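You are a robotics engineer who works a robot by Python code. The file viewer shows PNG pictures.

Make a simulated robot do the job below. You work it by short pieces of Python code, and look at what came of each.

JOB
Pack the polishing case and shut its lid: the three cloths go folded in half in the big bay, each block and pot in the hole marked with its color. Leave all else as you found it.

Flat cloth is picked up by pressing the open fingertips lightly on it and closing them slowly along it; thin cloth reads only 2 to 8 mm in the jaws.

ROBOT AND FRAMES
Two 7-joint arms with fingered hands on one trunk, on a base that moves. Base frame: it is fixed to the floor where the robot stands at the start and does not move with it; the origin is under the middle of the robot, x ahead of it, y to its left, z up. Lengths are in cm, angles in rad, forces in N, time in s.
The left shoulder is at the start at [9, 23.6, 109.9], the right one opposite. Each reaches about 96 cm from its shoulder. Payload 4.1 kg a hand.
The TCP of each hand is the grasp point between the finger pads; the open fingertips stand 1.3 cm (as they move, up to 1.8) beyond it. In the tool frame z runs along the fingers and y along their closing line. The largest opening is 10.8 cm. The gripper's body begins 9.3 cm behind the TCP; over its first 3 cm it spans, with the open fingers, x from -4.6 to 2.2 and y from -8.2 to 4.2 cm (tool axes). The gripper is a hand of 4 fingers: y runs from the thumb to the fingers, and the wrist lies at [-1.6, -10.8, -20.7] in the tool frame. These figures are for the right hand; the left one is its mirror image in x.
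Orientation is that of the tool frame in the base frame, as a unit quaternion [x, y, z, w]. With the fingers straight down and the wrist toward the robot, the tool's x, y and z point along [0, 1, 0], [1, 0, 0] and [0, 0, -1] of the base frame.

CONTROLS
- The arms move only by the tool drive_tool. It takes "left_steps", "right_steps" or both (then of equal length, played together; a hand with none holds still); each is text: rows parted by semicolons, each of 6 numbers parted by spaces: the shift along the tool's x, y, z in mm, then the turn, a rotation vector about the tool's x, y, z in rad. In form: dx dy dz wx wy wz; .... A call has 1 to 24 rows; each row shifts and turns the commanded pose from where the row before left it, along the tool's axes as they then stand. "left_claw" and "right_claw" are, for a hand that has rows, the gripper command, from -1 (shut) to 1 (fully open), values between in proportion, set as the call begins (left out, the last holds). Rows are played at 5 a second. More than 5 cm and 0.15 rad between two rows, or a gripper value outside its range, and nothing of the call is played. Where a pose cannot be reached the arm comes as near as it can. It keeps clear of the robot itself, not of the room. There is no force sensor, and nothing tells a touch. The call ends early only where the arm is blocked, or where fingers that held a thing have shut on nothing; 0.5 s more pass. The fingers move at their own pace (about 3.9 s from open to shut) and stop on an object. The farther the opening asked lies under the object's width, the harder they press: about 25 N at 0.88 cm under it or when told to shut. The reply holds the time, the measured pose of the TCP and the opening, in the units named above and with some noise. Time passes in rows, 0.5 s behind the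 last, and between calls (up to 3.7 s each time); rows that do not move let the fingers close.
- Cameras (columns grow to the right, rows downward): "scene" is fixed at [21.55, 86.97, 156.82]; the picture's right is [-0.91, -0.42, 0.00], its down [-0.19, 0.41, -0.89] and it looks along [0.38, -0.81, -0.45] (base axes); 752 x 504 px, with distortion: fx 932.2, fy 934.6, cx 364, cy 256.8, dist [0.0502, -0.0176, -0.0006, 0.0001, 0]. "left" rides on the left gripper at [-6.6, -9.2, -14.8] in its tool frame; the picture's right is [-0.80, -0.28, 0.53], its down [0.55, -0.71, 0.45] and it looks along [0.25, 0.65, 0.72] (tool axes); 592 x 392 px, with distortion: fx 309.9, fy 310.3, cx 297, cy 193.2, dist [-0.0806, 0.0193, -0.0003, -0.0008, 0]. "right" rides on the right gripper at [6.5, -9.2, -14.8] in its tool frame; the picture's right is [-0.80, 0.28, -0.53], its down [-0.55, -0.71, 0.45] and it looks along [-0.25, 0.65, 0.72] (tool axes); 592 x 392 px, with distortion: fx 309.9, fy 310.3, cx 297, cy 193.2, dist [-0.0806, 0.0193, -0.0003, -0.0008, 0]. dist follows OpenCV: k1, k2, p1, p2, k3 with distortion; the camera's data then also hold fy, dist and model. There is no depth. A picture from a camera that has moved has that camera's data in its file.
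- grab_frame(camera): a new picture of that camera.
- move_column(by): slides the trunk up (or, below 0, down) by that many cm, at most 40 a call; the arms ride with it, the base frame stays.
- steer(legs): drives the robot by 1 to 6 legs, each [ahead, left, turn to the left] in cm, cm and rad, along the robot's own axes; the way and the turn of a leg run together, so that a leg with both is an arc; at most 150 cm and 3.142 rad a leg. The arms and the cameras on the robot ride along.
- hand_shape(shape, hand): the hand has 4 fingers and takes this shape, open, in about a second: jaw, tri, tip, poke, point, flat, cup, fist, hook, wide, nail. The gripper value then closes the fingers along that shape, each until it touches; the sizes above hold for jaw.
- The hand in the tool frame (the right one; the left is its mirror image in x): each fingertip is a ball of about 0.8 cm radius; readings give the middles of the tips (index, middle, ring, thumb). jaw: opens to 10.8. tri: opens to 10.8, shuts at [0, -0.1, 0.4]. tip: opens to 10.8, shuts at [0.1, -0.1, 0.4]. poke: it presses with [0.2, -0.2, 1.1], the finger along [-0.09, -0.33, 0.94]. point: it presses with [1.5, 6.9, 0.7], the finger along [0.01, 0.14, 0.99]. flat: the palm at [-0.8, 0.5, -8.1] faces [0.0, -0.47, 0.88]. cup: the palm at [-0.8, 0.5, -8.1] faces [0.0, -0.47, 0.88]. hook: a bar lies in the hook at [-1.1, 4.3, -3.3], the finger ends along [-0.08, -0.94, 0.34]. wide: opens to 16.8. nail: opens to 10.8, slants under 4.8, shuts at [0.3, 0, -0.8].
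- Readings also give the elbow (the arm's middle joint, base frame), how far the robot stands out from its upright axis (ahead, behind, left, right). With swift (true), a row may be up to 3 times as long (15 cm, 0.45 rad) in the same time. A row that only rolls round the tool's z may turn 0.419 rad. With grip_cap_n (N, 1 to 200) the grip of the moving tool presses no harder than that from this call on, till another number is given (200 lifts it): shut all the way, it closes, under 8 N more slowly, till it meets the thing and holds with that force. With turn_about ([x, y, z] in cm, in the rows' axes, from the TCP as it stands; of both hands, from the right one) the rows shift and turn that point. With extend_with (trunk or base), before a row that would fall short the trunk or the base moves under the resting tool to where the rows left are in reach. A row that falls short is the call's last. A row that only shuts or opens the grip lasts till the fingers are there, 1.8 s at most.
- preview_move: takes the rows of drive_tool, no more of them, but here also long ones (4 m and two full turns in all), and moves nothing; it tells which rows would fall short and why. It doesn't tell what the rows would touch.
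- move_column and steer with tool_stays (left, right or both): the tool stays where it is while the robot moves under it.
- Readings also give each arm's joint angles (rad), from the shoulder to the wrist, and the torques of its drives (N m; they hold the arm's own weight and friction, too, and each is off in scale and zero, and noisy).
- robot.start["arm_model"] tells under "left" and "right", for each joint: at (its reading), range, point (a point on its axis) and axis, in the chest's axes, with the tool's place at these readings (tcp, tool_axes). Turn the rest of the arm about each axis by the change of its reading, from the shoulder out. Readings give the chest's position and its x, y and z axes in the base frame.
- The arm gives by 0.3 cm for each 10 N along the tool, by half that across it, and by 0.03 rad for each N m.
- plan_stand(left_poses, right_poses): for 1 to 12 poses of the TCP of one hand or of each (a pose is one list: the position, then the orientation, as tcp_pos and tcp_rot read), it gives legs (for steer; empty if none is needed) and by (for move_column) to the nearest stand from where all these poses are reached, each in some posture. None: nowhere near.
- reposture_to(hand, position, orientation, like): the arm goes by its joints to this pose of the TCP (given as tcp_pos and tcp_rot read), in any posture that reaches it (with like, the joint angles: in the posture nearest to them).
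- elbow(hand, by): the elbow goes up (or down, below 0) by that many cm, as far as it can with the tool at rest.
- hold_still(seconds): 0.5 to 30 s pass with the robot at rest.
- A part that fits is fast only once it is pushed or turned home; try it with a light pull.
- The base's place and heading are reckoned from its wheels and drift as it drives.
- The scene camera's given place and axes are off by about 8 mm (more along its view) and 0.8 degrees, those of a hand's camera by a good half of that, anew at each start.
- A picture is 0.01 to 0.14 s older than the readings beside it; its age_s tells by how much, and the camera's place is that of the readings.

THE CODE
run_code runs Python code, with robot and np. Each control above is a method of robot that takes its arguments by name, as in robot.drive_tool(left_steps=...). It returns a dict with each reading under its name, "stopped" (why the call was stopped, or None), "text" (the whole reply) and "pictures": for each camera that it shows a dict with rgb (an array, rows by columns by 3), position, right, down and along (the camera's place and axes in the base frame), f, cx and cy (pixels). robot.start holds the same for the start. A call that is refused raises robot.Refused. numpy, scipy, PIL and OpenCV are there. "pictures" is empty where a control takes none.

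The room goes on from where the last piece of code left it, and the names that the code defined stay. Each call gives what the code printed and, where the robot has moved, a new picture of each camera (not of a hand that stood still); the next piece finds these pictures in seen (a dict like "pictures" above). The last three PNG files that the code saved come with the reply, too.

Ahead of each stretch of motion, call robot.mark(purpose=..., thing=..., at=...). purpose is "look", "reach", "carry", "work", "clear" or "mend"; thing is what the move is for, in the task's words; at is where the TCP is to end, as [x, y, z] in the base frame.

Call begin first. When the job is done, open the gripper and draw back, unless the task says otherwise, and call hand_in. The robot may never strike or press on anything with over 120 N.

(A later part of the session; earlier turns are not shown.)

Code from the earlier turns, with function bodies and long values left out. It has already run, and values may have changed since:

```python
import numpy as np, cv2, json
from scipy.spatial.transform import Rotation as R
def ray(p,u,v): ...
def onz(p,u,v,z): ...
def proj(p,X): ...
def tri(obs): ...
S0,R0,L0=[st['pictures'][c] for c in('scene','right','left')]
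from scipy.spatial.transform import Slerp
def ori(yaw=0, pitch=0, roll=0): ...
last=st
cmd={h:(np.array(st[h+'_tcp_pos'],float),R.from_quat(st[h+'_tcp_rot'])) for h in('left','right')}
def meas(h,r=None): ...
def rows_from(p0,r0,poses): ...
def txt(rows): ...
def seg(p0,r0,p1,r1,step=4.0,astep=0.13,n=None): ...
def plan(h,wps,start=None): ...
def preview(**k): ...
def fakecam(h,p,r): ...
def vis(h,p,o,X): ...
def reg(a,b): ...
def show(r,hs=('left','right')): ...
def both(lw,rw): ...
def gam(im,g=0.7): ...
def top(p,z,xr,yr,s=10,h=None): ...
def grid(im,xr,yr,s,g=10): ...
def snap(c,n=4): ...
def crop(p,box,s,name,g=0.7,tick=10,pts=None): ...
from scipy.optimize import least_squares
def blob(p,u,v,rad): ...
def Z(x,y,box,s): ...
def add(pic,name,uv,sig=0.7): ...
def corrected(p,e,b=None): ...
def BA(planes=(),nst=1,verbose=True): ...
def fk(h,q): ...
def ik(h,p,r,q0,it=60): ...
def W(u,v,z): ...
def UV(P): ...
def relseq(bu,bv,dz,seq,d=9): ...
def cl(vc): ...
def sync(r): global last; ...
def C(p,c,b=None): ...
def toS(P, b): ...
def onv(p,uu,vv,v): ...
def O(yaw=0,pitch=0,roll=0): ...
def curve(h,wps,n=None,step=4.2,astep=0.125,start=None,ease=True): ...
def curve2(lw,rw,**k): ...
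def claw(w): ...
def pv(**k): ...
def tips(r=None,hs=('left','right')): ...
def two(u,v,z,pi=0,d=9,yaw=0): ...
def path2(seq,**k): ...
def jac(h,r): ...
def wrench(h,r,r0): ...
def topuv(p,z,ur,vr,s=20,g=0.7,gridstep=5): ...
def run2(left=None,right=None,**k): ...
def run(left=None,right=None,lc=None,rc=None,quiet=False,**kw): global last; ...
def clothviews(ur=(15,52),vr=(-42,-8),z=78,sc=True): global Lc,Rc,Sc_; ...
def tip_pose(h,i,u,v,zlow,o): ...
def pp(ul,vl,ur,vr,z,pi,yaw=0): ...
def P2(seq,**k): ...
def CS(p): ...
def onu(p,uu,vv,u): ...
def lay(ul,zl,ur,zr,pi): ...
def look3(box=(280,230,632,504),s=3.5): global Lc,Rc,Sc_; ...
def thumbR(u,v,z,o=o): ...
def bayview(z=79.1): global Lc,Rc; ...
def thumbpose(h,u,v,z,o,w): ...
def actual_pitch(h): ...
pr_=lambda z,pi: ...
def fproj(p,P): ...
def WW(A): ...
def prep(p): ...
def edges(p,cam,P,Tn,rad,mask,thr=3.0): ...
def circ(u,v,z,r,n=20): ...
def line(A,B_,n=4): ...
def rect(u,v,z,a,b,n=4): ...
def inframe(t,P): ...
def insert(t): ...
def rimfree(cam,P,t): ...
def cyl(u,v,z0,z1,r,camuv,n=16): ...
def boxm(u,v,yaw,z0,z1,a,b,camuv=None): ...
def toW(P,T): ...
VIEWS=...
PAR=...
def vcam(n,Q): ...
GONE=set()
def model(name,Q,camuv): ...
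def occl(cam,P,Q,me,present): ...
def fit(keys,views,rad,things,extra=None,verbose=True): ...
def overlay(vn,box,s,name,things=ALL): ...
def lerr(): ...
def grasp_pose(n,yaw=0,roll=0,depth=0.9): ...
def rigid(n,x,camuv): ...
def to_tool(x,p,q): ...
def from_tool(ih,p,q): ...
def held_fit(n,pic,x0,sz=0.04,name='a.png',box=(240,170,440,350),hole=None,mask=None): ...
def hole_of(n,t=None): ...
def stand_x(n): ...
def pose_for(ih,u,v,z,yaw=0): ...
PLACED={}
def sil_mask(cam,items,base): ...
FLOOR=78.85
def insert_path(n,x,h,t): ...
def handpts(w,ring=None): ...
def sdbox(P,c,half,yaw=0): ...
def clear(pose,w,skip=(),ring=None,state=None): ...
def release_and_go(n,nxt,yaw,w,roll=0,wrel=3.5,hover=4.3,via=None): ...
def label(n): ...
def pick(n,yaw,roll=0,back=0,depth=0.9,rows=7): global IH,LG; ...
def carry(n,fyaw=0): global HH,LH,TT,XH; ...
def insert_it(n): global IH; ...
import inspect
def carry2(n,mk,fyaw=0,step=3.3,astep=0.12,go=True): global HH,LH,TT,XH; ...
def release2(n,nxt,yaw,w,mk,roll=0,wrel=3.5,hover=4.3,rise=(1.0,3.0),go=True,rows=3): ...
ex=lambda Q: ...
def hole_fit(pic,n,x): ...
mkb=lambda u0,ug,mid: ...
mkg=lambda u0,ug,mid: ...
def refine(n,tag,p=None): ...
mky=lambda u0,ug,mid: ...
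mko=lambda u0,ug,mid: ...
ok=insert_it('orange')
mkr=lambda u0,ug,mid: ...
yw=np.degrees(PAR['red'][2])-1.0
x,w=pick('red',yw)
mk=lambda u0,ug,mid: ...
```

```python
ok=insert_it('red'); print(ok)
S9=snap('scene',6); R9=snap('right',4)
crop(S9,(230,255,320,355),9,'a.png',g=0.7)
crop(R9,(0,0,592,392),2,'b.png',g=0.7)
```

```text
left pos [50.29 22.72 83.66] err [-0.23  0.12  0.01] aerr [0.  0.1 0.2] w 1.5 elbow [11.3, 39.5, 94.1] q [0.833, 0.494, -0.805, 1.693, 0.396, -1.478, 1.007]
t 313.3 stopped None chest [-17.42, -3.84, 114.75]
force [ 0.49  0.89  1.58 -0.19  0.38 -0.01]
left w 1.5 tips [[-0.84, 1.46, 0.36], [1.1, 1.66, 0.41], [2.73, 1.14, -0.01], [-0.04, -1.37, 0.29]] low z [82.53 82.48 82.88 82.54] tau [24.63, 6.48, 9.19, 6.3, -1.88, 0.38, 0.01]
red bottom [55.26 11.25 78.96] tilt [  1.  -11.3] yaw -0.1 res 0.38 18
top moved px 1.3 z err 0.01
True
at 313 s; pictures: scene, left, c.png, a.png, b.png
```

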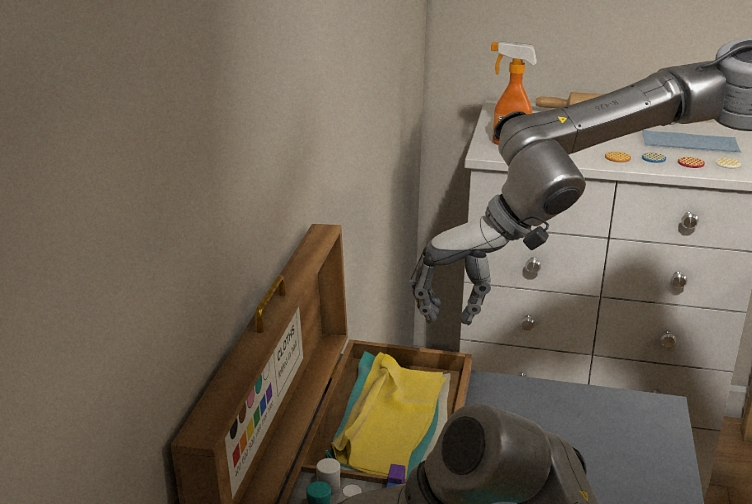

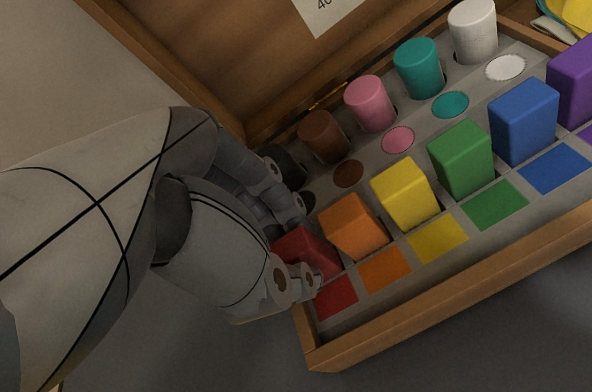

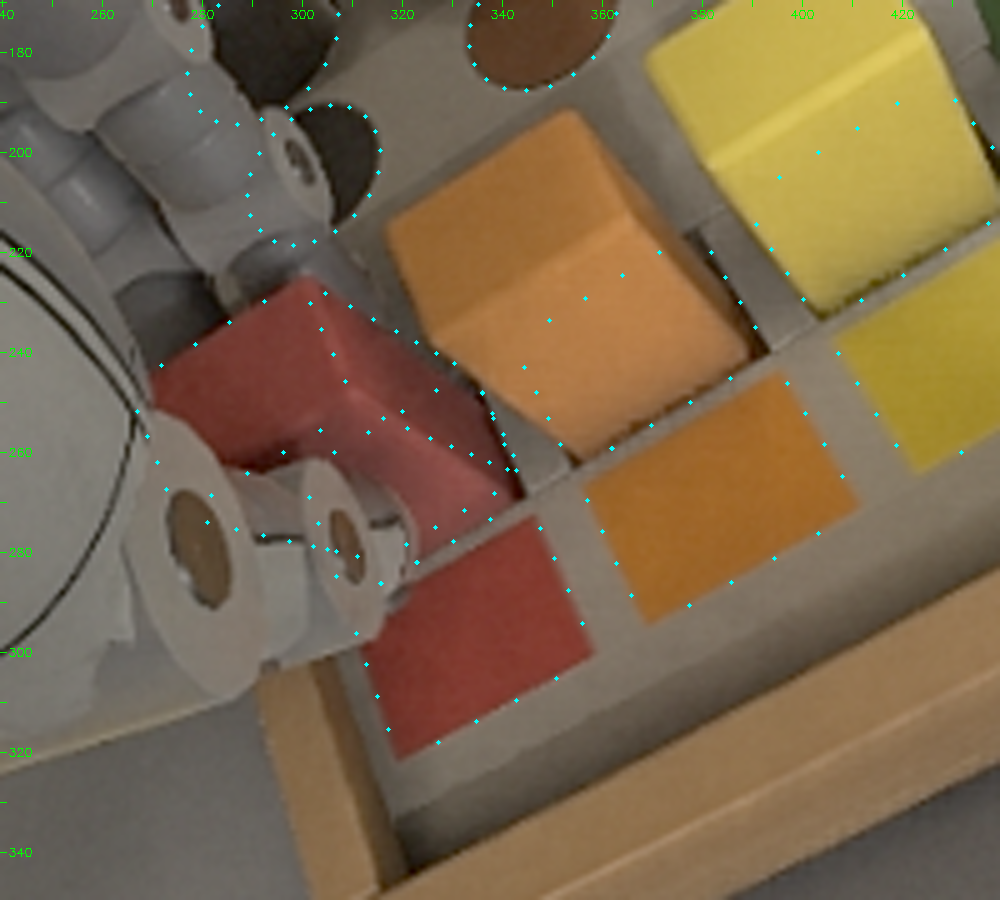

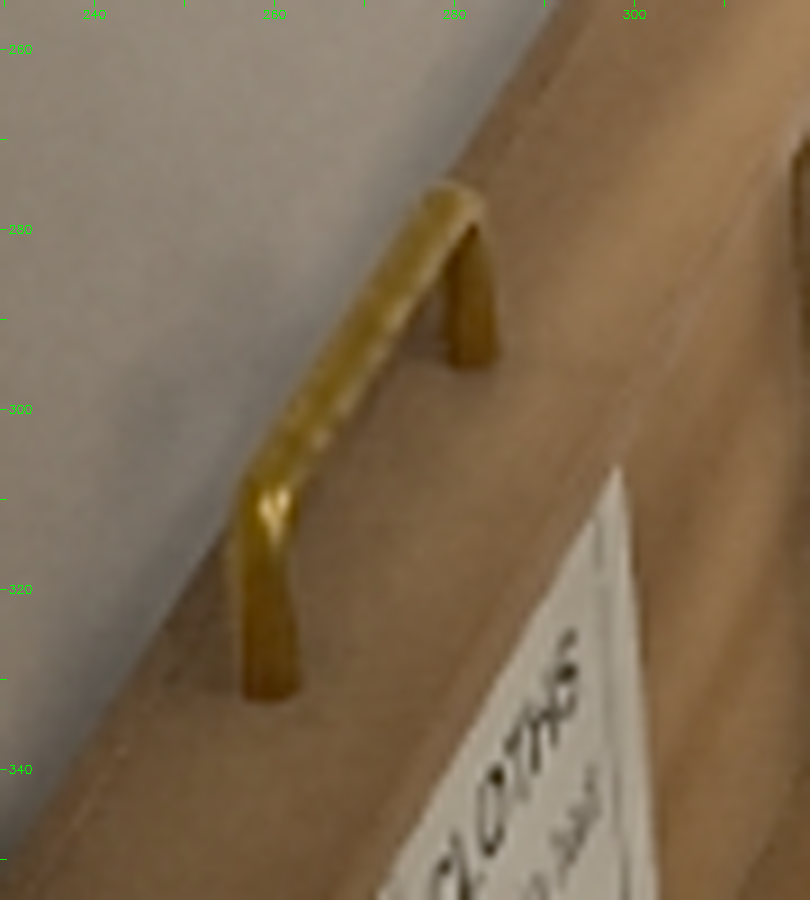

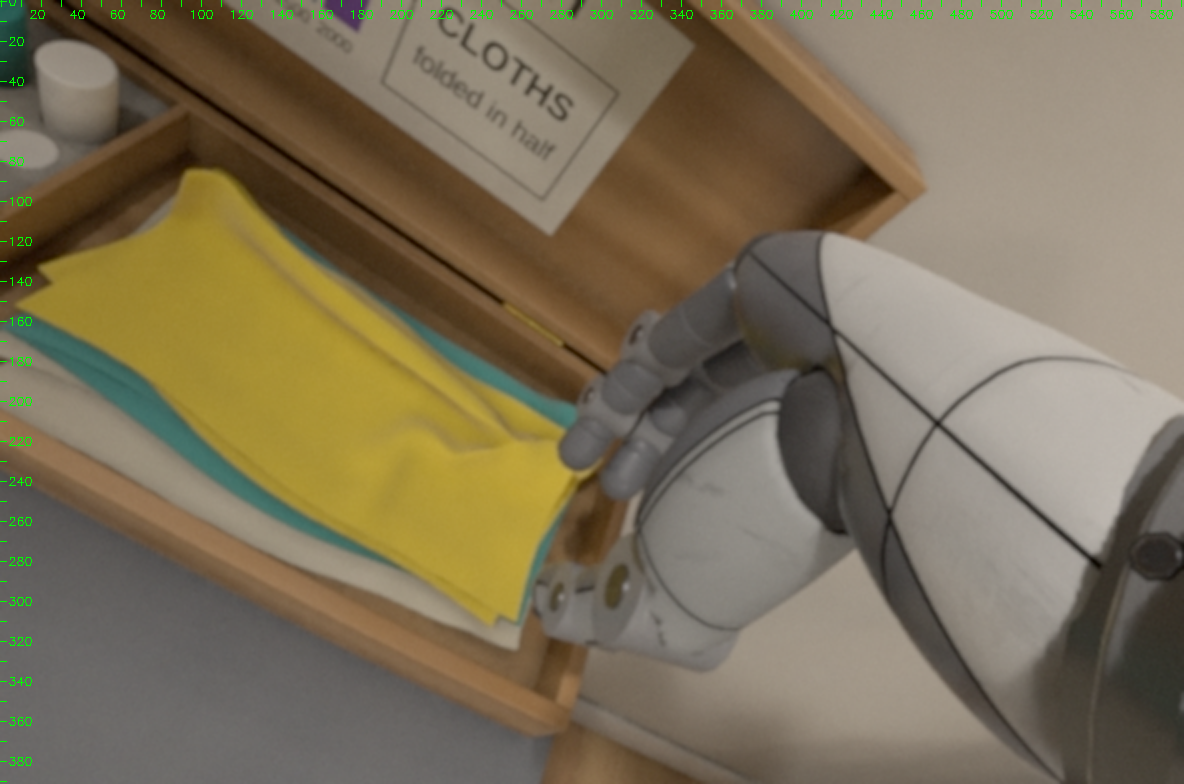

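```python
cs=CS(S9)
for z in (99.8,100.1,100.4):
    print(z,[UV(onz(cs,*px,z)).round(2) for px in [(259.5,330.5),(282,293.5)]])
A=UV(onz(cs,259.5,330.5,100.1)); B=UV(onz(cs,282,293.5,100.1))
print('bar',onv(cs,259,310,A[1]).round(2),onv(cs,280,278,B[1]).round(2))
Hc=W(71,-13,102.3)
for vn in VIEWS:
    cam=vcam(vn,PAR); d=(Hc-np.array(cam['position']))
    if d@np.array(cam['along'])>0:
        q=fproj(cam,Hc[None])[0]
        if -20<q[0]<610 and -20<q[1]<410: print(vn,q.round(0),np.linalg.norm(d).round(1),UV(cam['position']).round(1))
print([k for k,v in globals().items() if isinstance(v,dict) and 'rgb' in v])
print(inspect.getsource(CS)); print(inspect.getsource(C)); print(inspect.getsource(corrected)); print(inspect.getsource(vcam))
```

```text
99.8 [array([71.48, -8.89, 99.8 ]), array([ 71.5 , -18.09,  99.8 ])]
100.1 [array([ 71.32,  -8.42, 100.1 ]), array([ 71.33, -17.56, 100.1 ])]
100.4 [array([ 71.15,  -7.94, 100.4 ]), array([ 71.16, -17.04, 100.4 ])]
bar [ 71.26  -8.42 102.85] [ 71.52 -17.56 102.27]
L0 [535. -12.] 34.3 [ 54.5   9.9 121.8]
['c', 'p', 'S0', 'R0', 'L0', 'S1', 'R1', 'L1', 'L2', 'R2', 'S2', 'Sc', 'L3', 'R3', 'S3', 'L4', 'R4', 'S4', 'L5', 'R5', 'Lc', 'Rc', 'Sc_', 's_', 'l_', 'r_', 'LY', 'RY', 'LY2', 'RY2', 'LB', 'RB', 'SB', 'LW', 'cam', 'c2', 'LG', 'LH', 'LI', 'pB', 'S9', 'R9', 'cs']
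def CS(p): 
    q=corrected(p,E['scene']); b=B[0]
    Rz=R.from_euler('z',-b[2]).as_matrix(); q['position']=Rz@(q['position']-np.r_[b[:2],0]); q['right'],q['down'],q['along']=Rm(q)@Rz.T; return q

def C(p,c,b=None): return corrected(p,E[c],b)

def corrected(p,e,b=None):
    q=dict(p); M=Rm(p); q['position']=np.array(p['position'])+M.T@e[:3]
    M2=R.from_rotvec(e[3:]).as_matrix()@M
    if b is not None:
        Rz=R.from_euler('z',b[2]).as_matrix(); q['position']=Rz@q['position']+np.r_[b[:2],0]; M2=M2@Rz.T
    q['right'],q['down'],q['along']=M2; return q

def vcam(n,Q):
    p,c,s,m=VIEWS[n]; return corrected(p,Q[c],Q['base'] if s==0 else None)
at 313 s; pictures: none, as the robot has not moved
```

```python
_cs={k:cs[k] for k in ('position','right','down','along')}
def CS(p):
    q=dict(p); q.update(_cs); return q
def lidpts(ang=92,hu=67.8,hz=81.4,L=18.85,D=4.5,v0=-39.0,v1=13.5):
    a=np.radians(ang); e1=np.array([-np.cos(a),0,np.sin(a)]); e2=np.array([np.sin(a),0,np.cos(a)])
    P=[]
    f=lambda s,t,v:np.array([hu,v,hz])+e1*s+e2*t
    for v in np.linspace(v0,v1,22):
        P+=[f(L,0,v),f(L,D,v),f(0,0,v)]
    for v in (v0,v1):
        P+=[f(s,t,v) for s in np.linspace(0,L,9) for t in (0,D)]
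    return np.array([WW(p) for p in P])
for nm,pic,cam_ in [('a.png',S9,CS(S9)),('b.png',L0,vcam('L0',PAR)),('c.png',R0,corrected(R0,PAR['right'],PAR['base']))]:
    pts=list(fproj(cam_,lidpts()))+list(fproj(cam_,np.array([W(71.35,v,102.5) for v in np.linspace(-17.5,-8.4,8)])))
    if nm=='a.png': crop(pic,(150,200,400,504),3,nm,g=0.7,pts=pts)
    else: crop(pic,(0,0,592,392),2,nm,g=0.7,pts=pts)
```

```text
at 313 s; pictures: a.png, b.png, c.png
```

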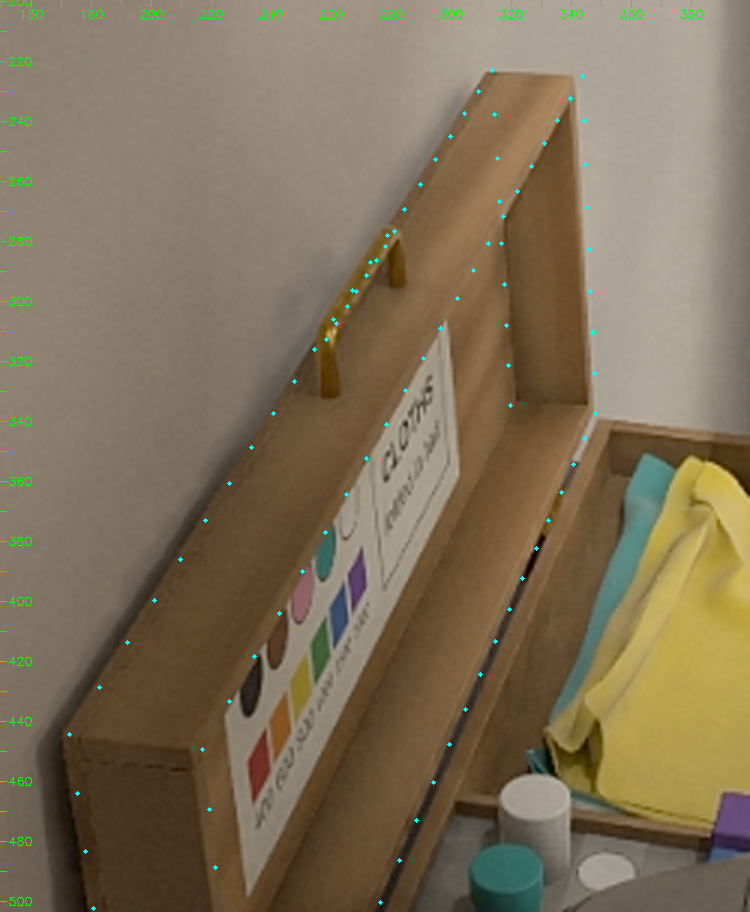

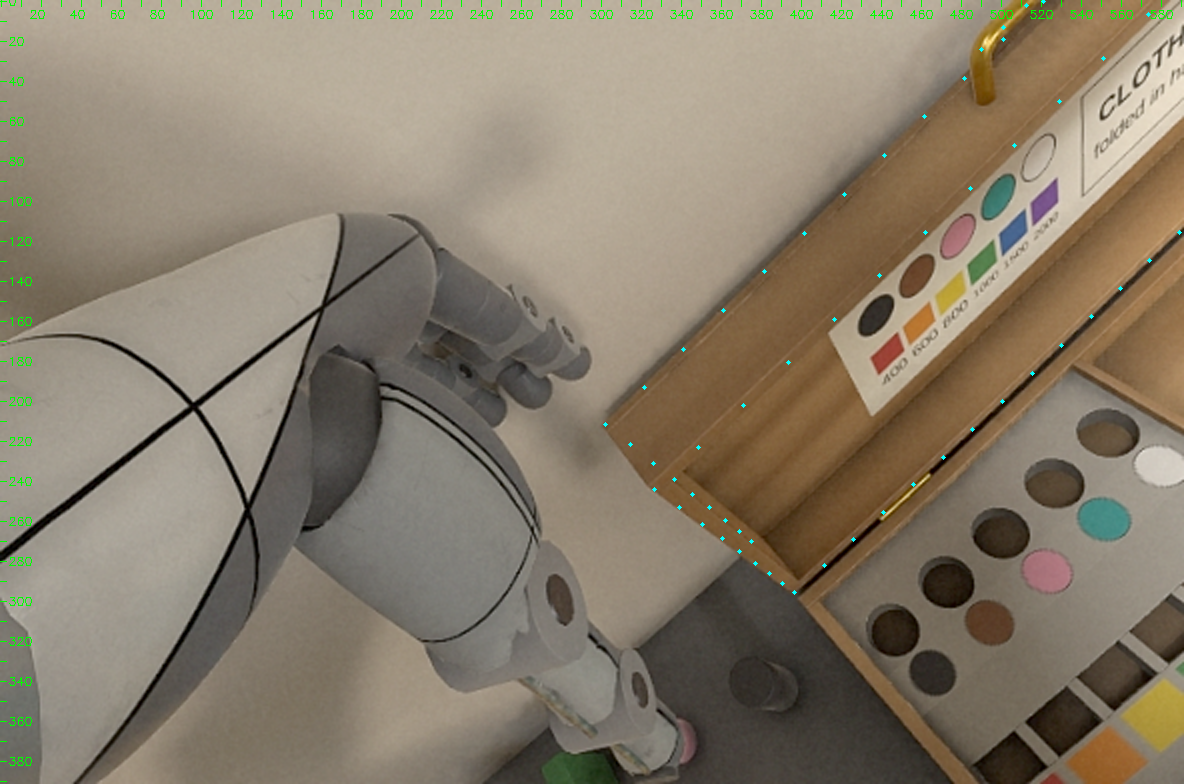

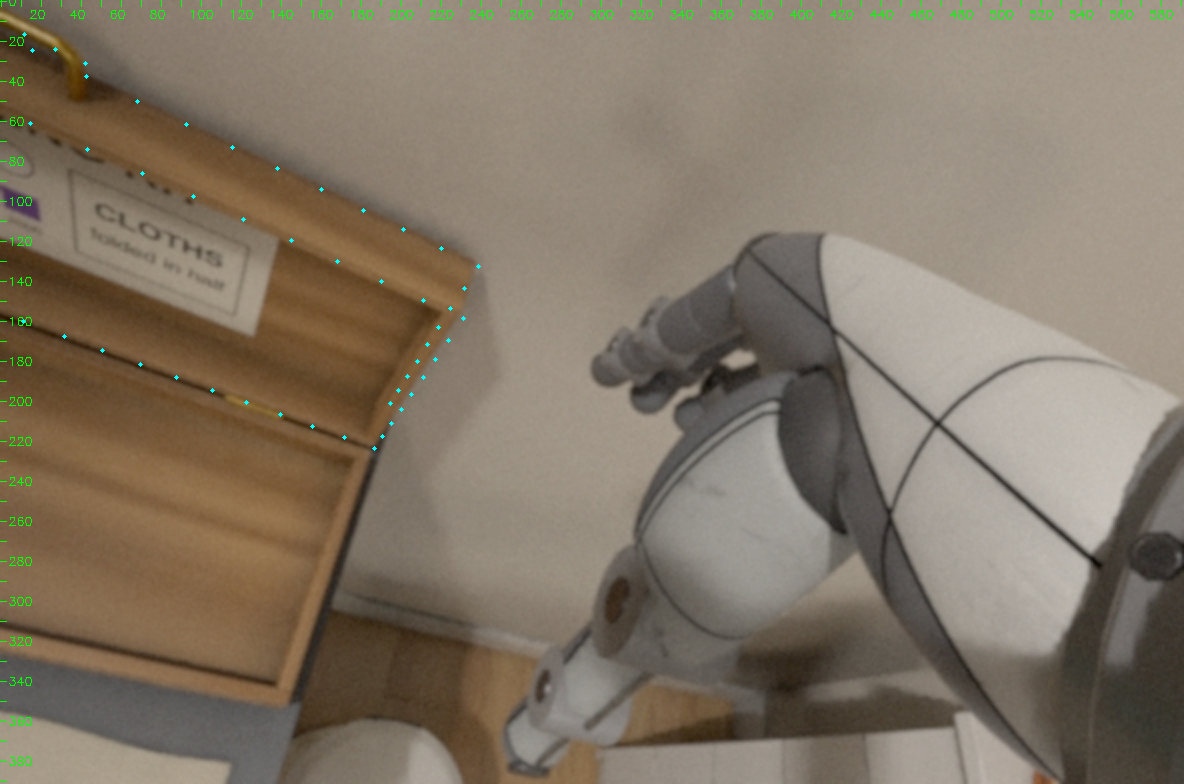

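```python
cR0=corrected(R0,PAR['right'],PAR['base']); cL0=vcam('L0',PAR)
crop(R0,(150,270,330,392),6,'a.png',g=0.7)
crop(L0,(460,0,560,70),10,'b.png',g=0.7)
crop(R0,(0,0,80,70),10,'c.png',g=0.7)
```

```text
at 313 s; pictures: a.png, b.png, c.png
```

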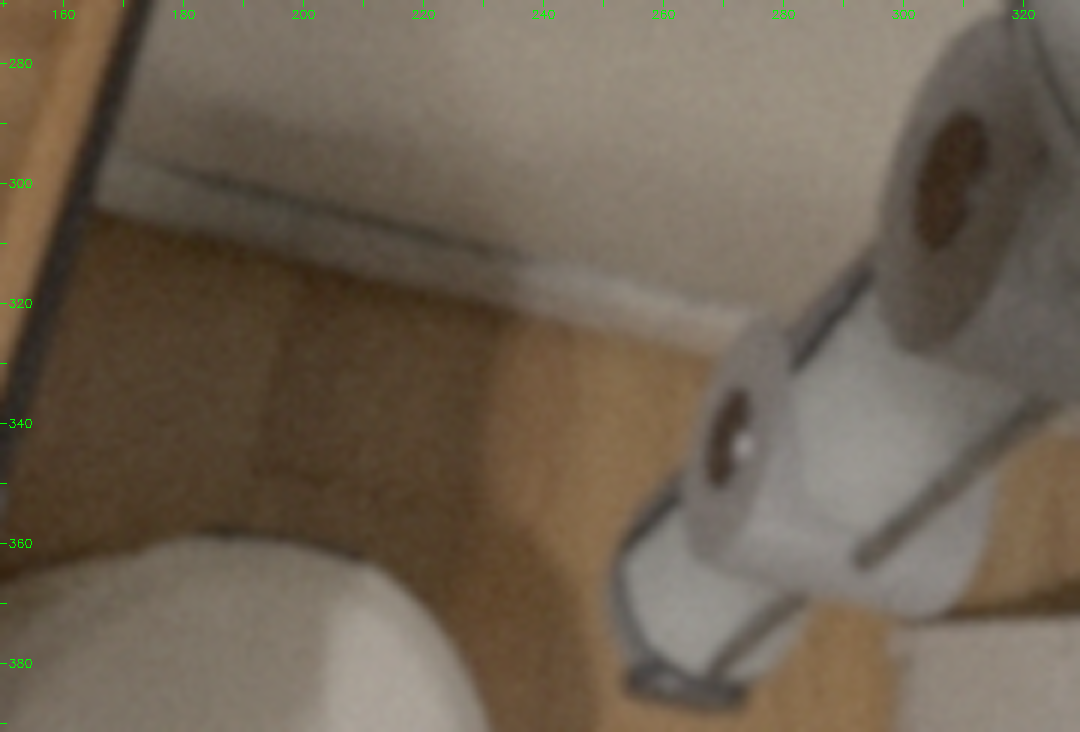

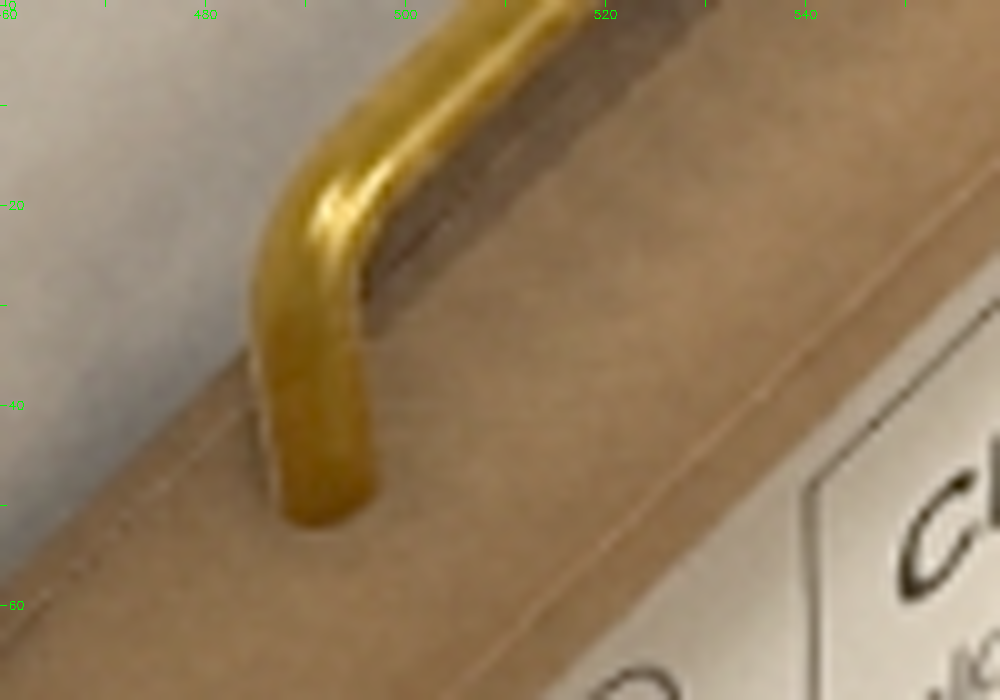

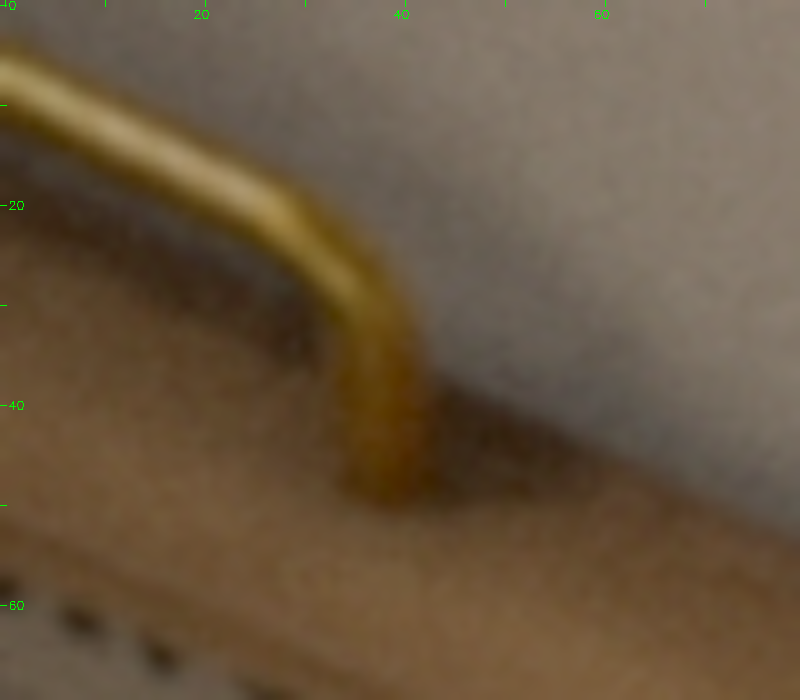

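```python
for px in [(168,304.5),(232,321),(262,328)]: print('floor',UV(onz(cR0,*px,0)).round(1))
X,r=tri([(cs,259.5,330.5),(cL0,492.3,48.5)]); print('left foot',UV(X).round(2),r)
X,r=tri([(cs,282,293.5),(cR0,38.5,47.5)]); print('right foot',UV(X).round(2),r)
# bar line: fit u,z to centre-line points in three cameras
obs=[(cs,264,302.5),(cs,274,286.5),(cL0,511,1),(cL0,498,13),(cR0,2,8.3),(cR0,22,18)]
def f(y):
    out=[]
    for c_,a_,b_ in obs:
        o,d=ray(c_,a_,b_); o,d=UV(o),UV(d); n=np.cross(d,[0,1,0]); n/=np.linalg.norm(n); out.append((np.array([y[0],0,y[1]])-o)@n)
    return out
s=least_squares(f,[71.3,102.5]); print(s.x.round(2),np.round(s.fun,2))
for c_,a_,b_ in obs: print(onu(c_,a_,b_,71.35).round(2))
print('rod dia',np.linalg.norm(onv(cs,256.4,325,-8.4)-onv(cs,262.4,325,-8.4)))
```

```text
floor [ 72.3 -52.    0. ]
floor [ 72.  -78.7   0. ]
floor [ 72.1 -92.6   0. ]
left foot [ 71.25  -8.25 100.18] [0.02, 0.02]
right foot [ 71.18 -17.09 100.38] [0.01, 0.01]
[ 71.05 103.16] [ 0.   -0.01  0.04  0.01 -0.01 -0.03]
[ 71.35 -10.57 102.65]
[ 71.35 -14.54 102.68]
[ 71.35 -10.8  102.76]
[ 71.35  -9.33 102.82]
[ 71.35 -14.15 102.89]
[ 71.35 -15.78 102.91]
rod dia 0.7383684961127667
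at 313 s; pictures: none, as the robot has not moved
```

```python
def pin_pts(pic):
    im=pic['rgb'].astype(float); hsv=cv2.cvtColor(pic['rgb'].astype(np.uint8),cv2.COLOR_RGB2HSV)
    return hsv
cR9=corrected(R9,PAR['right'])
obs=[(vcam('Lblack',PAR),515,176),(vcam('Lblack',PAR),580,155.5),(cL0,443,257),(cL0,462,240),(cR9,254,153.5),(cR9,280,171.5),(cR0,114,199),(cR0,136,206)]
for c_,a_,b_ in obs: print(UV(onz(c_,a_,b_,81.4)).round(2),UV(c_['position']).round(0))
s=least_squares(f,[67.8,81.4]); print(s.x.round(2),np.round(s.fun,2))
HU,HZ=67.85,81.4; BAR=np.array([71.35,102.8]); A0=93.0
def lidframe(a): a=np.radians(a); return np.array([-np.cos(a),np.sin(a)]),np.array([np.sin(a),np.cos(a)])
e1,e2=lidframe(A0); BS,BT=(BAR-[HU,HZ])@e1,(BAR-[HU,HZ])@e2; print('bar in lid',BS,BT)
def barat(a): e1,e2=lidframe(a); return np.array([HU,HZ])+e1*BS+e2*BT
def lidpose(a,p,bz=0.0,by=0.0,v=-11.9):
    b=barat(a); o=O(0,-p,0); return W(b[0],v,b[1])-o.apply([0,by,bz]),o
def rclear(pose,w,a):
    A,r=handpts(w); A=A*[-1,1,1]; P=np.array([UV(x) for x in pose[0]+pose[1].apply(A)])
    e1,e2=lidframe(a); Q=P[:,[0,2]]-[HU,HZ]; Q=np.c_[Q@e1,P[:,1],Q@e2]
    return dict(wall=round(float((73.3-P[:,0]-r).min()),2),lid=round(float((sdbox(Q,[9.5,-12.7,2.25],[9.5,26.3,2.25])-r).min()),2),case=round(float((sdbox(P,[58.2,-12.7,79.6],[9.5,26.3,1.7])-r).min()),2),table=round(float((P[:,2]-78-r).min()),2))
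for p in (55,60,63,66,70): print(p,rclear(lidpose(93,p),1.5,93),rclear(lidpose(93,p,0.2),1.5,93))
for p in (45,50,55): print(p,rclear(lidpose(0,p,-0.3),1.4,0))
print(last.keys()); print(last['right_width'],last['right_tips'] if 'right_tips' in last else '')
```

```text
[67.55  6.08 81.4 ] [ 58.  10. 101.]
[67.42  2.6  81.4 ] [ 58.  10. 101.]
[67.53  5.99 81.4 ] [ 55.  10. 122.]
[67.49  2.86 81.4 ] [ 55.  10. 122.]
[ 67.93 -27.86  81.4 ] [ 42. -25. 107.]
[ 67.92 -31.56  81.4 ] [ 42. -25. 107.]
[ 67.61 -27.78  81.4 ] [ 45. -33. 129.]
[ 67.75 -30.97  81.4 ] [ 45. -33. 129.]
[67.3  82.01] [ 0.05  0.16 -0.03  0.01 -0.02 -0.01 -0.02 -0.15]
bar in lid 21.553847890598174 2.3752139080420105
55 {'wall': -0.12, 'lid': 0.26, 'case': 18.53, 'table': 21.83} {'wall': 0.05, 'lid': 0.36, 'case': 18.65, 'table': 21.94}
60 {'wall': -0.02, 'lid': 0.21, 'case': 16.51, 'table': 19.8} {'wall': 0.15, 'lid': 0.3, 'case': 16.61, 'table': 19.9}
63 {'wall': 0.04, 'lid': 0.17, 'case': 15.29, 'table': 18.57} {'wall': 0.22, 'lid': 0.25, 'case': 15.38, 'table': 18.67}
66 {'wall': 0.1, 'lid': 0.04, 'case': 14.06, 'table': 17.35} {'wall': 0.29, 'lid': 0.13, 'case': 14.15, 'table': 17.43}
70 {'wall': 0.19, 'lid': -0.15, 'case': 12.44, 'table': 15.73} {'wall': 0.38, 'lid': -0.05, 'case': 12.51, 'table': 15.8}
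45 {'wall': 24.41, 'lid': 0.0, 'case': 2.31, 'table': 3.48}
50 {'wall': 24.62, 'lid': 0.18, 'case': 2.25, 'table': 3.42}
55 {'wall': 24.72, 'lid': 0.27, 'case': 2.11, 'table': 2.63}
dict_keys(['stopped', 'text', 'clock', 'left_tcp_pos', 'left_tcp_rot', 'left_width', 'left_shape', 'left_fingertips', 'left_joint angles', 'left_joint torques', 'left_elbow', 'right_tcp_pos', 'right_tcp_rot', 'right_width', 'right_shape', 'right_fingertips', 'right_joint angles', 'right_joint torques', 'right_elbow', "left joints allow a turn about the tool's z of", 'trunk travel left (down, up)', 'robot x, y, heading', 'stands out', 'chest position', 'chest axes', 'pictures'])
3.08
at 313 s; pictures: none, as the robot has not moved
```

```python
HU,HZ=67.65,81.45
e1,e2=lidframe(A0); BS,BT=(BAR-[HU,HZ])@e1,(BAR-[HU,HZ])@e2; print(BS,BT,barat(0))
PLACED['red']=np.r_[hole_of('red')[:2],FLOOR,0,0,PAR['ins'][2]]; GONE.add('red')
p0,q0=cmd['left']; u0=UV(p0)
a0=[(p0,q0)]*3+[(p0+[0,0,z],q0) for z in (1,3)]
LP=(W(41,25,96),O(-52,-14,0))
aL=curve('left',[(W(u0[0]-1.5,u0[1]+2,89.5),q0),LP],start=a0[-1],step=3.5,astep=.11)
pre=lidpose(93,62,3.2)
aR=curve('right',[(W(55,-25,98.5),O(0,-22,0)),(W(63,-13.5,105.6),O(0,-56,0)),pre],step=3.6,astep=.11)
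n=max(len(aL),len(aR)); aL=curve('left',[(W(u0[0]-1.5,u0[1]+2,89.5),q0),LP],start=a0[-1],n=n,step=3.5,astep=.11)
print(len(aL),len(aR),min(clear(p,5)[0] for p in aL),min(rclear(p,3,93)['lid'] for p in aR),min(rclear(p,3,93)['wall'] for p in aR))
print(pv(left=aL,right=aR))
arc=[lidpose(a,62-10*(93-a)/93,-0.1) for a in np.linspace(93,0,12)]
print(pv(right=curve('right',[(W(55,-25,98.5),O(0,-22,0)),pre],step=8,astep=.3)+arc))
# what the left camera would see from there
cL=dict(seen['left']); o=LP[1]; cL['position']=LP[0]+o.apply([-6.6,-9.2,-14.8]); cL['right']=o.apply([-0.80,-0.28,0.53]); cL['down']=o.apply([0.55,-0.71,0.45]); cL['along']=o.apply([0.25,0.65,0.72])
for nm,P in dict(bar=W(71.3,-12.7,102.8),closedbar=W(46,-12.7,84),FL=W(48.8,13.5,81.3),FR=W(48.8,-39,81.3),BL=W(67.7,13.5,81.3),red=W(54,11,84)).items(): print(nm,fproj(cL,P[None])[0].round(0))
```

```text
21.51438360510904 2.5775566128050613 [46.13561639 84.02755661]
12 12 (2.9, 'red') 1.14 2.49
right hand would fall short: row 8, 9, 10, 11, 12 (row 8: joint 5 at its end (1 is at the shoulder); short by 2.2 cm and 0.087 rad; another posture of the arm reaches the last pose; with extend_with the robot looks for a place from which the rows are in reach)
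right hand would fall short: row 4, 5, 6, 7, 8, 9 (row 4: joint 5 at its end (1 is at the shoulder); short by 7.2 cm and 0.244 rad; another posture of the arm reaches the last pose; with extend_with the robot looks for a place from which the rows are in reach)
bar [232.  35.]
closedbar [412.  72.]
FL [358. 228.]
FR [427.  13.]
BL [258. 228.]
red [319. 200.]
at 313 s; pictures: scene
```

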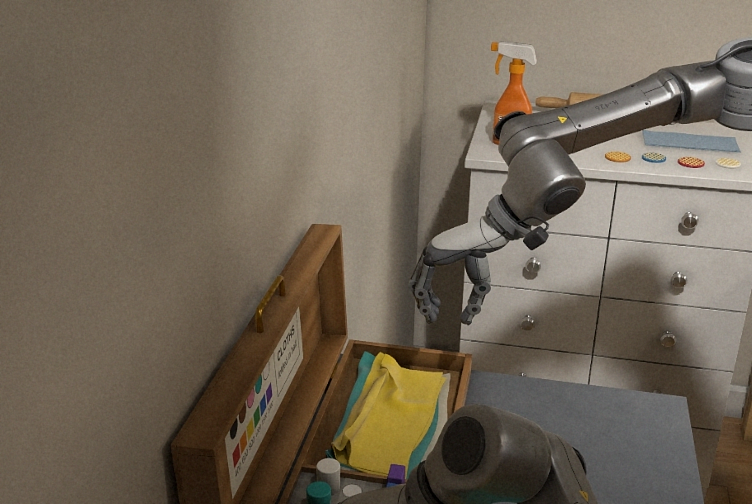

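```python
print(last['right_joint angles'],last['left_joint angles'],last['right_elbow'],last['left_elbow'])
VL=-13.5
preL=lidpose(93,62,3.2,v=VL)
aL=curve('left',[(W(u0[0]-0.5,u0[1]-1,90),q0),(W(56,2,98.5),O(0,-22,0)),(W(63,-11.5,105.6),O(0,-56,0)),preL],start=a0[-1],step=3.8,astep=.12)
print(len(aL),pv(left=a0[3:]+aL))
short=curve('left',[(W(u0[0]-0.5,u0[1]-1,90),q0),(W(56,2,98.5),O(0,-22,0)),preL],step=8,astep=.25)
arc=[lidpose(a,62-10*(93-a)/93,-0.1,v=VL) for a in np.linspace(93,0,12)]
print(len(short),pv(left=short+arc))
for RP in [(W(38,-44,96),O(35,-12,0)),(W(40,-48,96),O(45,-12,0)),(W(36,-36,95),O(10,-15,0))]:
    print(pv(right=curve('right',[RP])))
```

```text
[1.368, 1.276, -1.428, 1.571, -1.899, 0.834, -2.358] [0.833, 0.494, -0.805, 1.693, 0.396, -1.478, 1.007] [25.9, -48.5, 121.1] [11.3, 39.5, 94.1]
12 every row is in reach
7 every row is in reach
right hand would fall short: row 4, 5, 6, 7 (row 4: joint 7 at its end (1 is at the shoulder); short by 1.0 cm and 0.052 rad; another posture of the arm reaches the last pose; with extend_with the robot looks for a place from which the rows are in reach)
right hand would fall short: row 4, 5, 6, 7, 8 (row 4: joint 7 at its end (1 is at the shoulder); short by 2.7 cm and 0.105 rad; another posture of the arm reaches the last pose; with extend_with the robot looks for a place from which the rows are in reach)
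every row is in reach
at 313 s; pictures: scene
```

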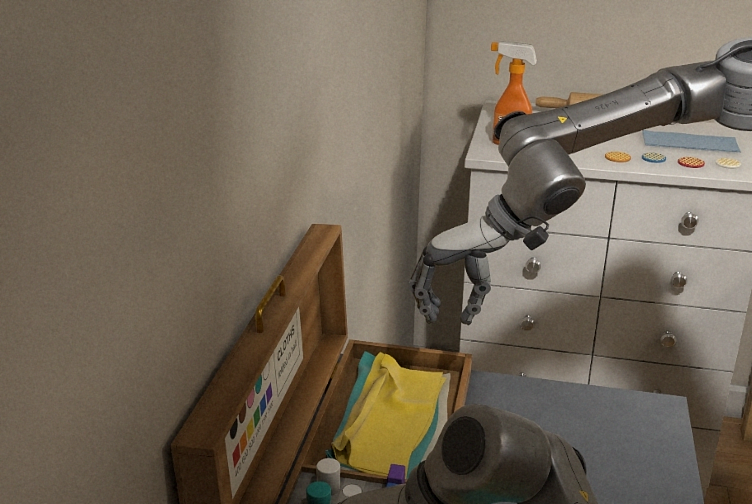

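```python
RP=(W(37,-38,95),O(14,-14,0))
aR=curve('right',[RP],n=len(aL))
def lclear(pose,w,a):
    A,r=handpts(w); P=np.array([UV(x) for x in pose[0]+pose[1].apply(A)])
    e1,e2=lidframe(a); Q=P[:,[0,2]]-[HU,HZ]; Q=np.c_[Q@e1,P[:,1],Q@e2]
    return dict(wall=round(float((73.3-P[:,0]-r).min()),2),lid=round(float((sdbox(Q,[9.45,-12.7,2.4],[9.45,26.3,2.3])-r).min()),2),case=round(float((sdbox(P,[58.2,-12.7,79.6],[9.5,26.3,1.7])-r).min()),2),table=round(float((P[:,2]-78-r).min()),2))
t_=pv(left=a0[3:]+aL,right=[cmd['right']]*2+aR); print(t_,len(aL),len(aR))
print(min(clear(p,2.8)[0] for p in aL),min(lclear(p,2.8,93)['lid'] for p in aL),min(lclear(p,2.8,93)['wall'] for p in aL))
assert t_.startswith('every') and min(lclear(p,2.8,93)['lid'] for p in aL)>0.6
robot.mark(purpose='clear',thing='red block',at=a0[-1][0].round(1).tolist())
run(a0,lc=claw(2.8),quiet=True)
robot.mark(purpose='reach',thing='lid handle',at=lidpose(93,62,0,v=VL)[0].round(1).tolist())
run(aL,aR,lc=claw(1.7),rc=claw(6))
tips(hs=['left'])
LA=snap('left',4); SA=snap('scene',6); RA=snap('right',4)
hp=np.array([W(BAR[0],v,BAR[1]) for v in np.linspace(-15.9,-9.5,9)]+[W(71.22,v,100.25) for v in (-17.1,-8.3)])
crop(LA,(200,130,440,330),4,'a.png',g=0.7,pts=list(fproj(corrected(LA,PAR['left']),np.r_[hp,lidpts(93,HU,HZ,18.85,4.65)])))
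crop(SA,(230,225,360,355),7,'b.png',g=0.7)
```

```text
every row is in reach 12 12
(1.3, 'lidT') 1.33 2.54
left pos [ 69.76   2.19 104.25] err [-0.05  0.05 -0.05] aerr [ 0.3  0.3 -0. ] w 1.72 elbow [21.7, 21.4, 103.0] q [1.25, 0.075, -1.157, 0.895, -0.639, -1.04, 1.778]
right pos [ 44.41 -28.78  94.8 ] err [-0.14  0.   -0.2 ] aerr [ 0.   0.2 -0.2] w 5.85 elbow [10.0, -59.3, 125.8] q [1.208, 1.796, -1.417, 2.059, -1.946, 0.422, -2.492]
t 318.4 stopped None chest [-17.44, -4.01, 114.82]
left w 1.72 tips [[-0.75, 1.59, 0.46], [1.05, 1.61, 0.43], [2.82, 1.65, 0.01], [0.06, -1.62, 0.3]] low z [104.63 104.67 104.92 101.88] tau [27.79, 4.57, 8.25, 4.24, -0.86, -0.2, 0.1]
at 318 s; pictures: scene, right, left, a.png, b.png
```

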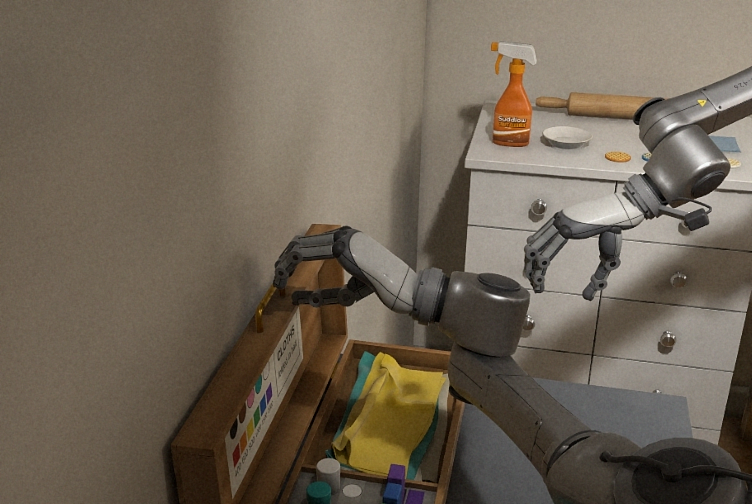

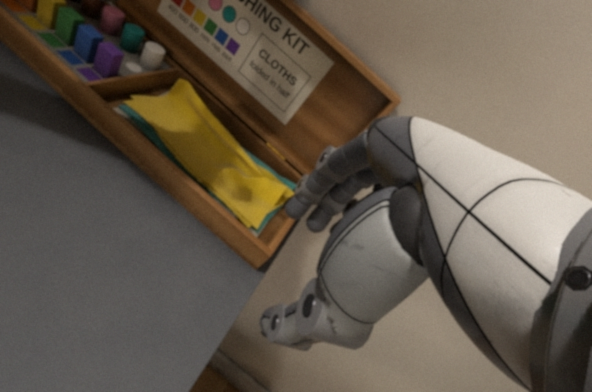

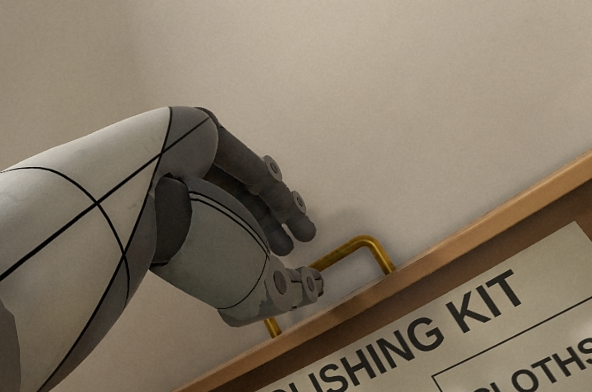

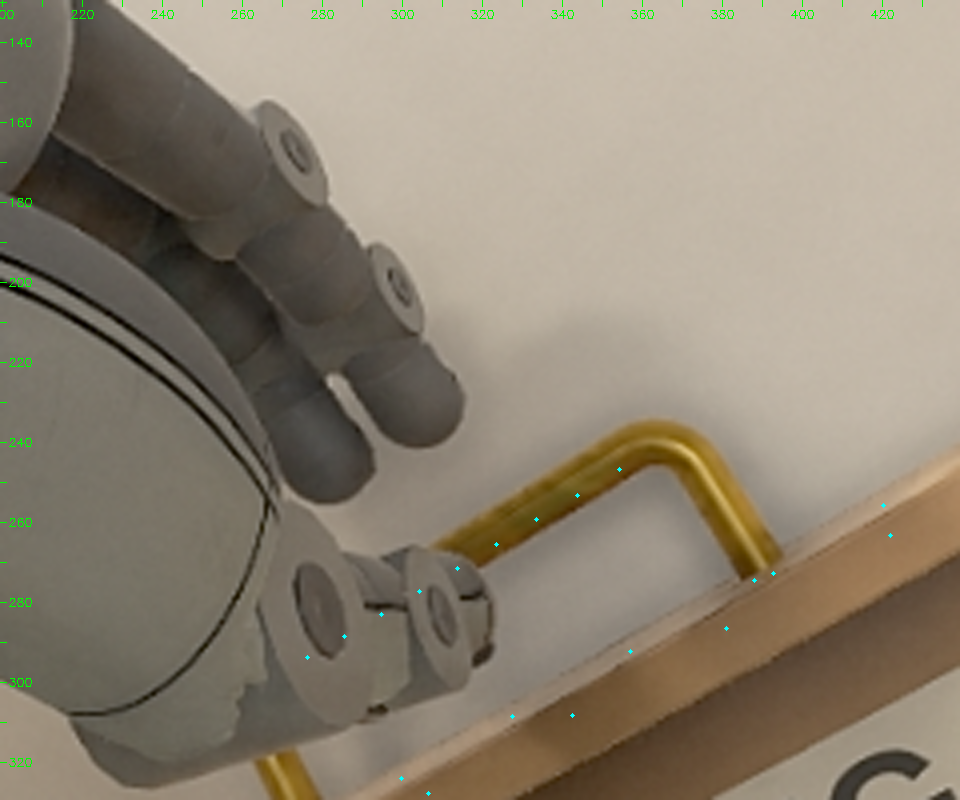

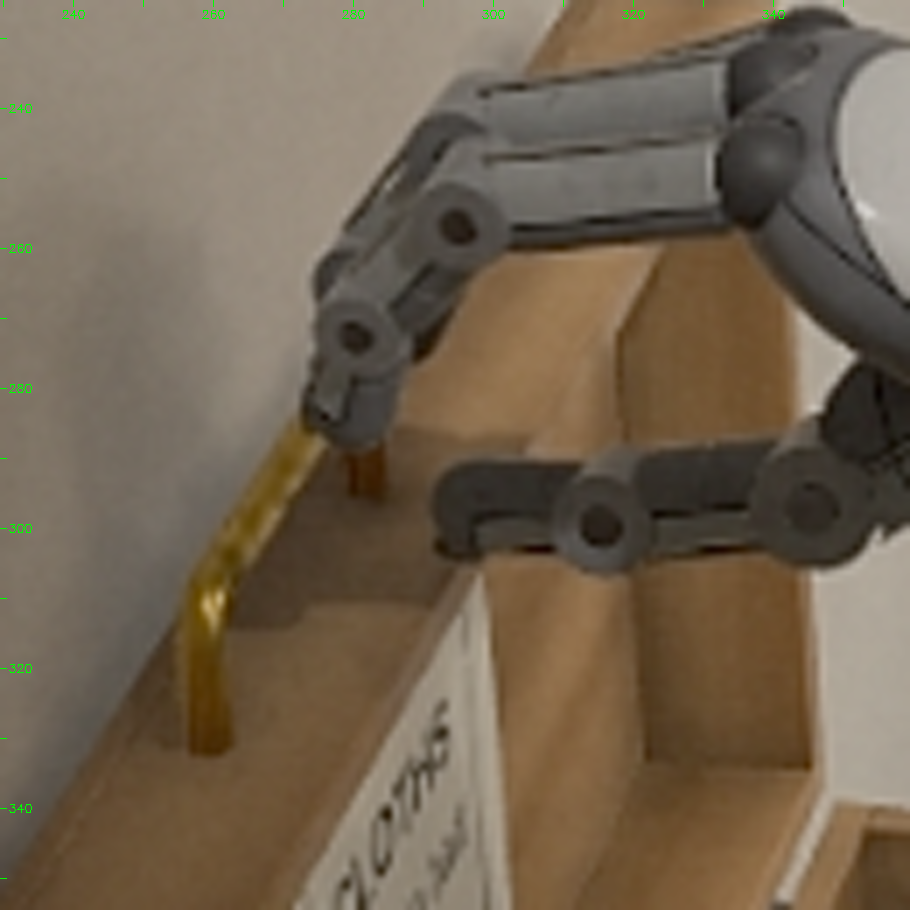

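```python
cA=corrected(LA,PAR['left']); print(UV(cA['position']).round(1))
obs=[(cs,264,302.5),(cs,274,286.5),(cL0,511,1),(cL0,498,13),(cA,320,263.7),(cA,350,246)]
s=least_squares(f,[71.3,102.8]); print(s.x.round(2),np.round(s.fun,2))
for c_,a_,b_ in obs[-2:]: print(onu(c_,a_,b_,s.x[0]).round(2))
print('posts',onu(cA,385,262,71.25).round(2),onu(cA,272,325,71.25).round(2))
print('rim edge',onu(cA,400,273.5,68.7).round(2),onu(cA,330,312.5,68.7).round(2))
print('dia',np.linalg.norm(onu(cA,337.5,248,71.3)-onu(cA,342.5,256.5,71.3)))
T_=np.array(last['left_fingertips']); print(T_)
p_,q_=meas('left')
TW=T_ if np.abs(T_).max()>30 else p_+q_.apply(T_)
print([UV(t).round(2) for t in TW])
crop(SA,(250,255,330,335),11,'a.png',g=0.7,pts=list(fproj(cs,TW)))
crop(RA,(0,0,300,200),4,'b.png',g=0.7)
crop(SA,(280,330,490,504),5,'c.png',g=0.8)
```

```text
[ 51.3 -19.6 102.9]
[ 71.15 103.01] [ 0.01 -0.01  0.02 -0.02 -0.02  0.02]
[ 71.15 -13.41 103.03]
[ 71.15 -15.73 102.99]
posts [ 71.25 -17.05 101.04] [ 71.25  -8.1  101.14]
rim edge [ 68.7  -17.73 100.38] [ 68.7 -13.2 100.4]
dia 0.6281596803227236
[[-0.75  1.59  0.46]
 [ 1.05  1.61  0.43]
 [ 2.82  1.65  0.01]
 [ 0.06 -1.62  0.3 ]]
[array([ 69.65, -14.2 , 105.43]), array([ 69.63, -12.4 , 105.47]), array([ 69.28, -10.63, 105.72]), array([ 67.99, -13.37, 102.68])]
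at 318 s; pictures: a.png, b.png, c.png
```

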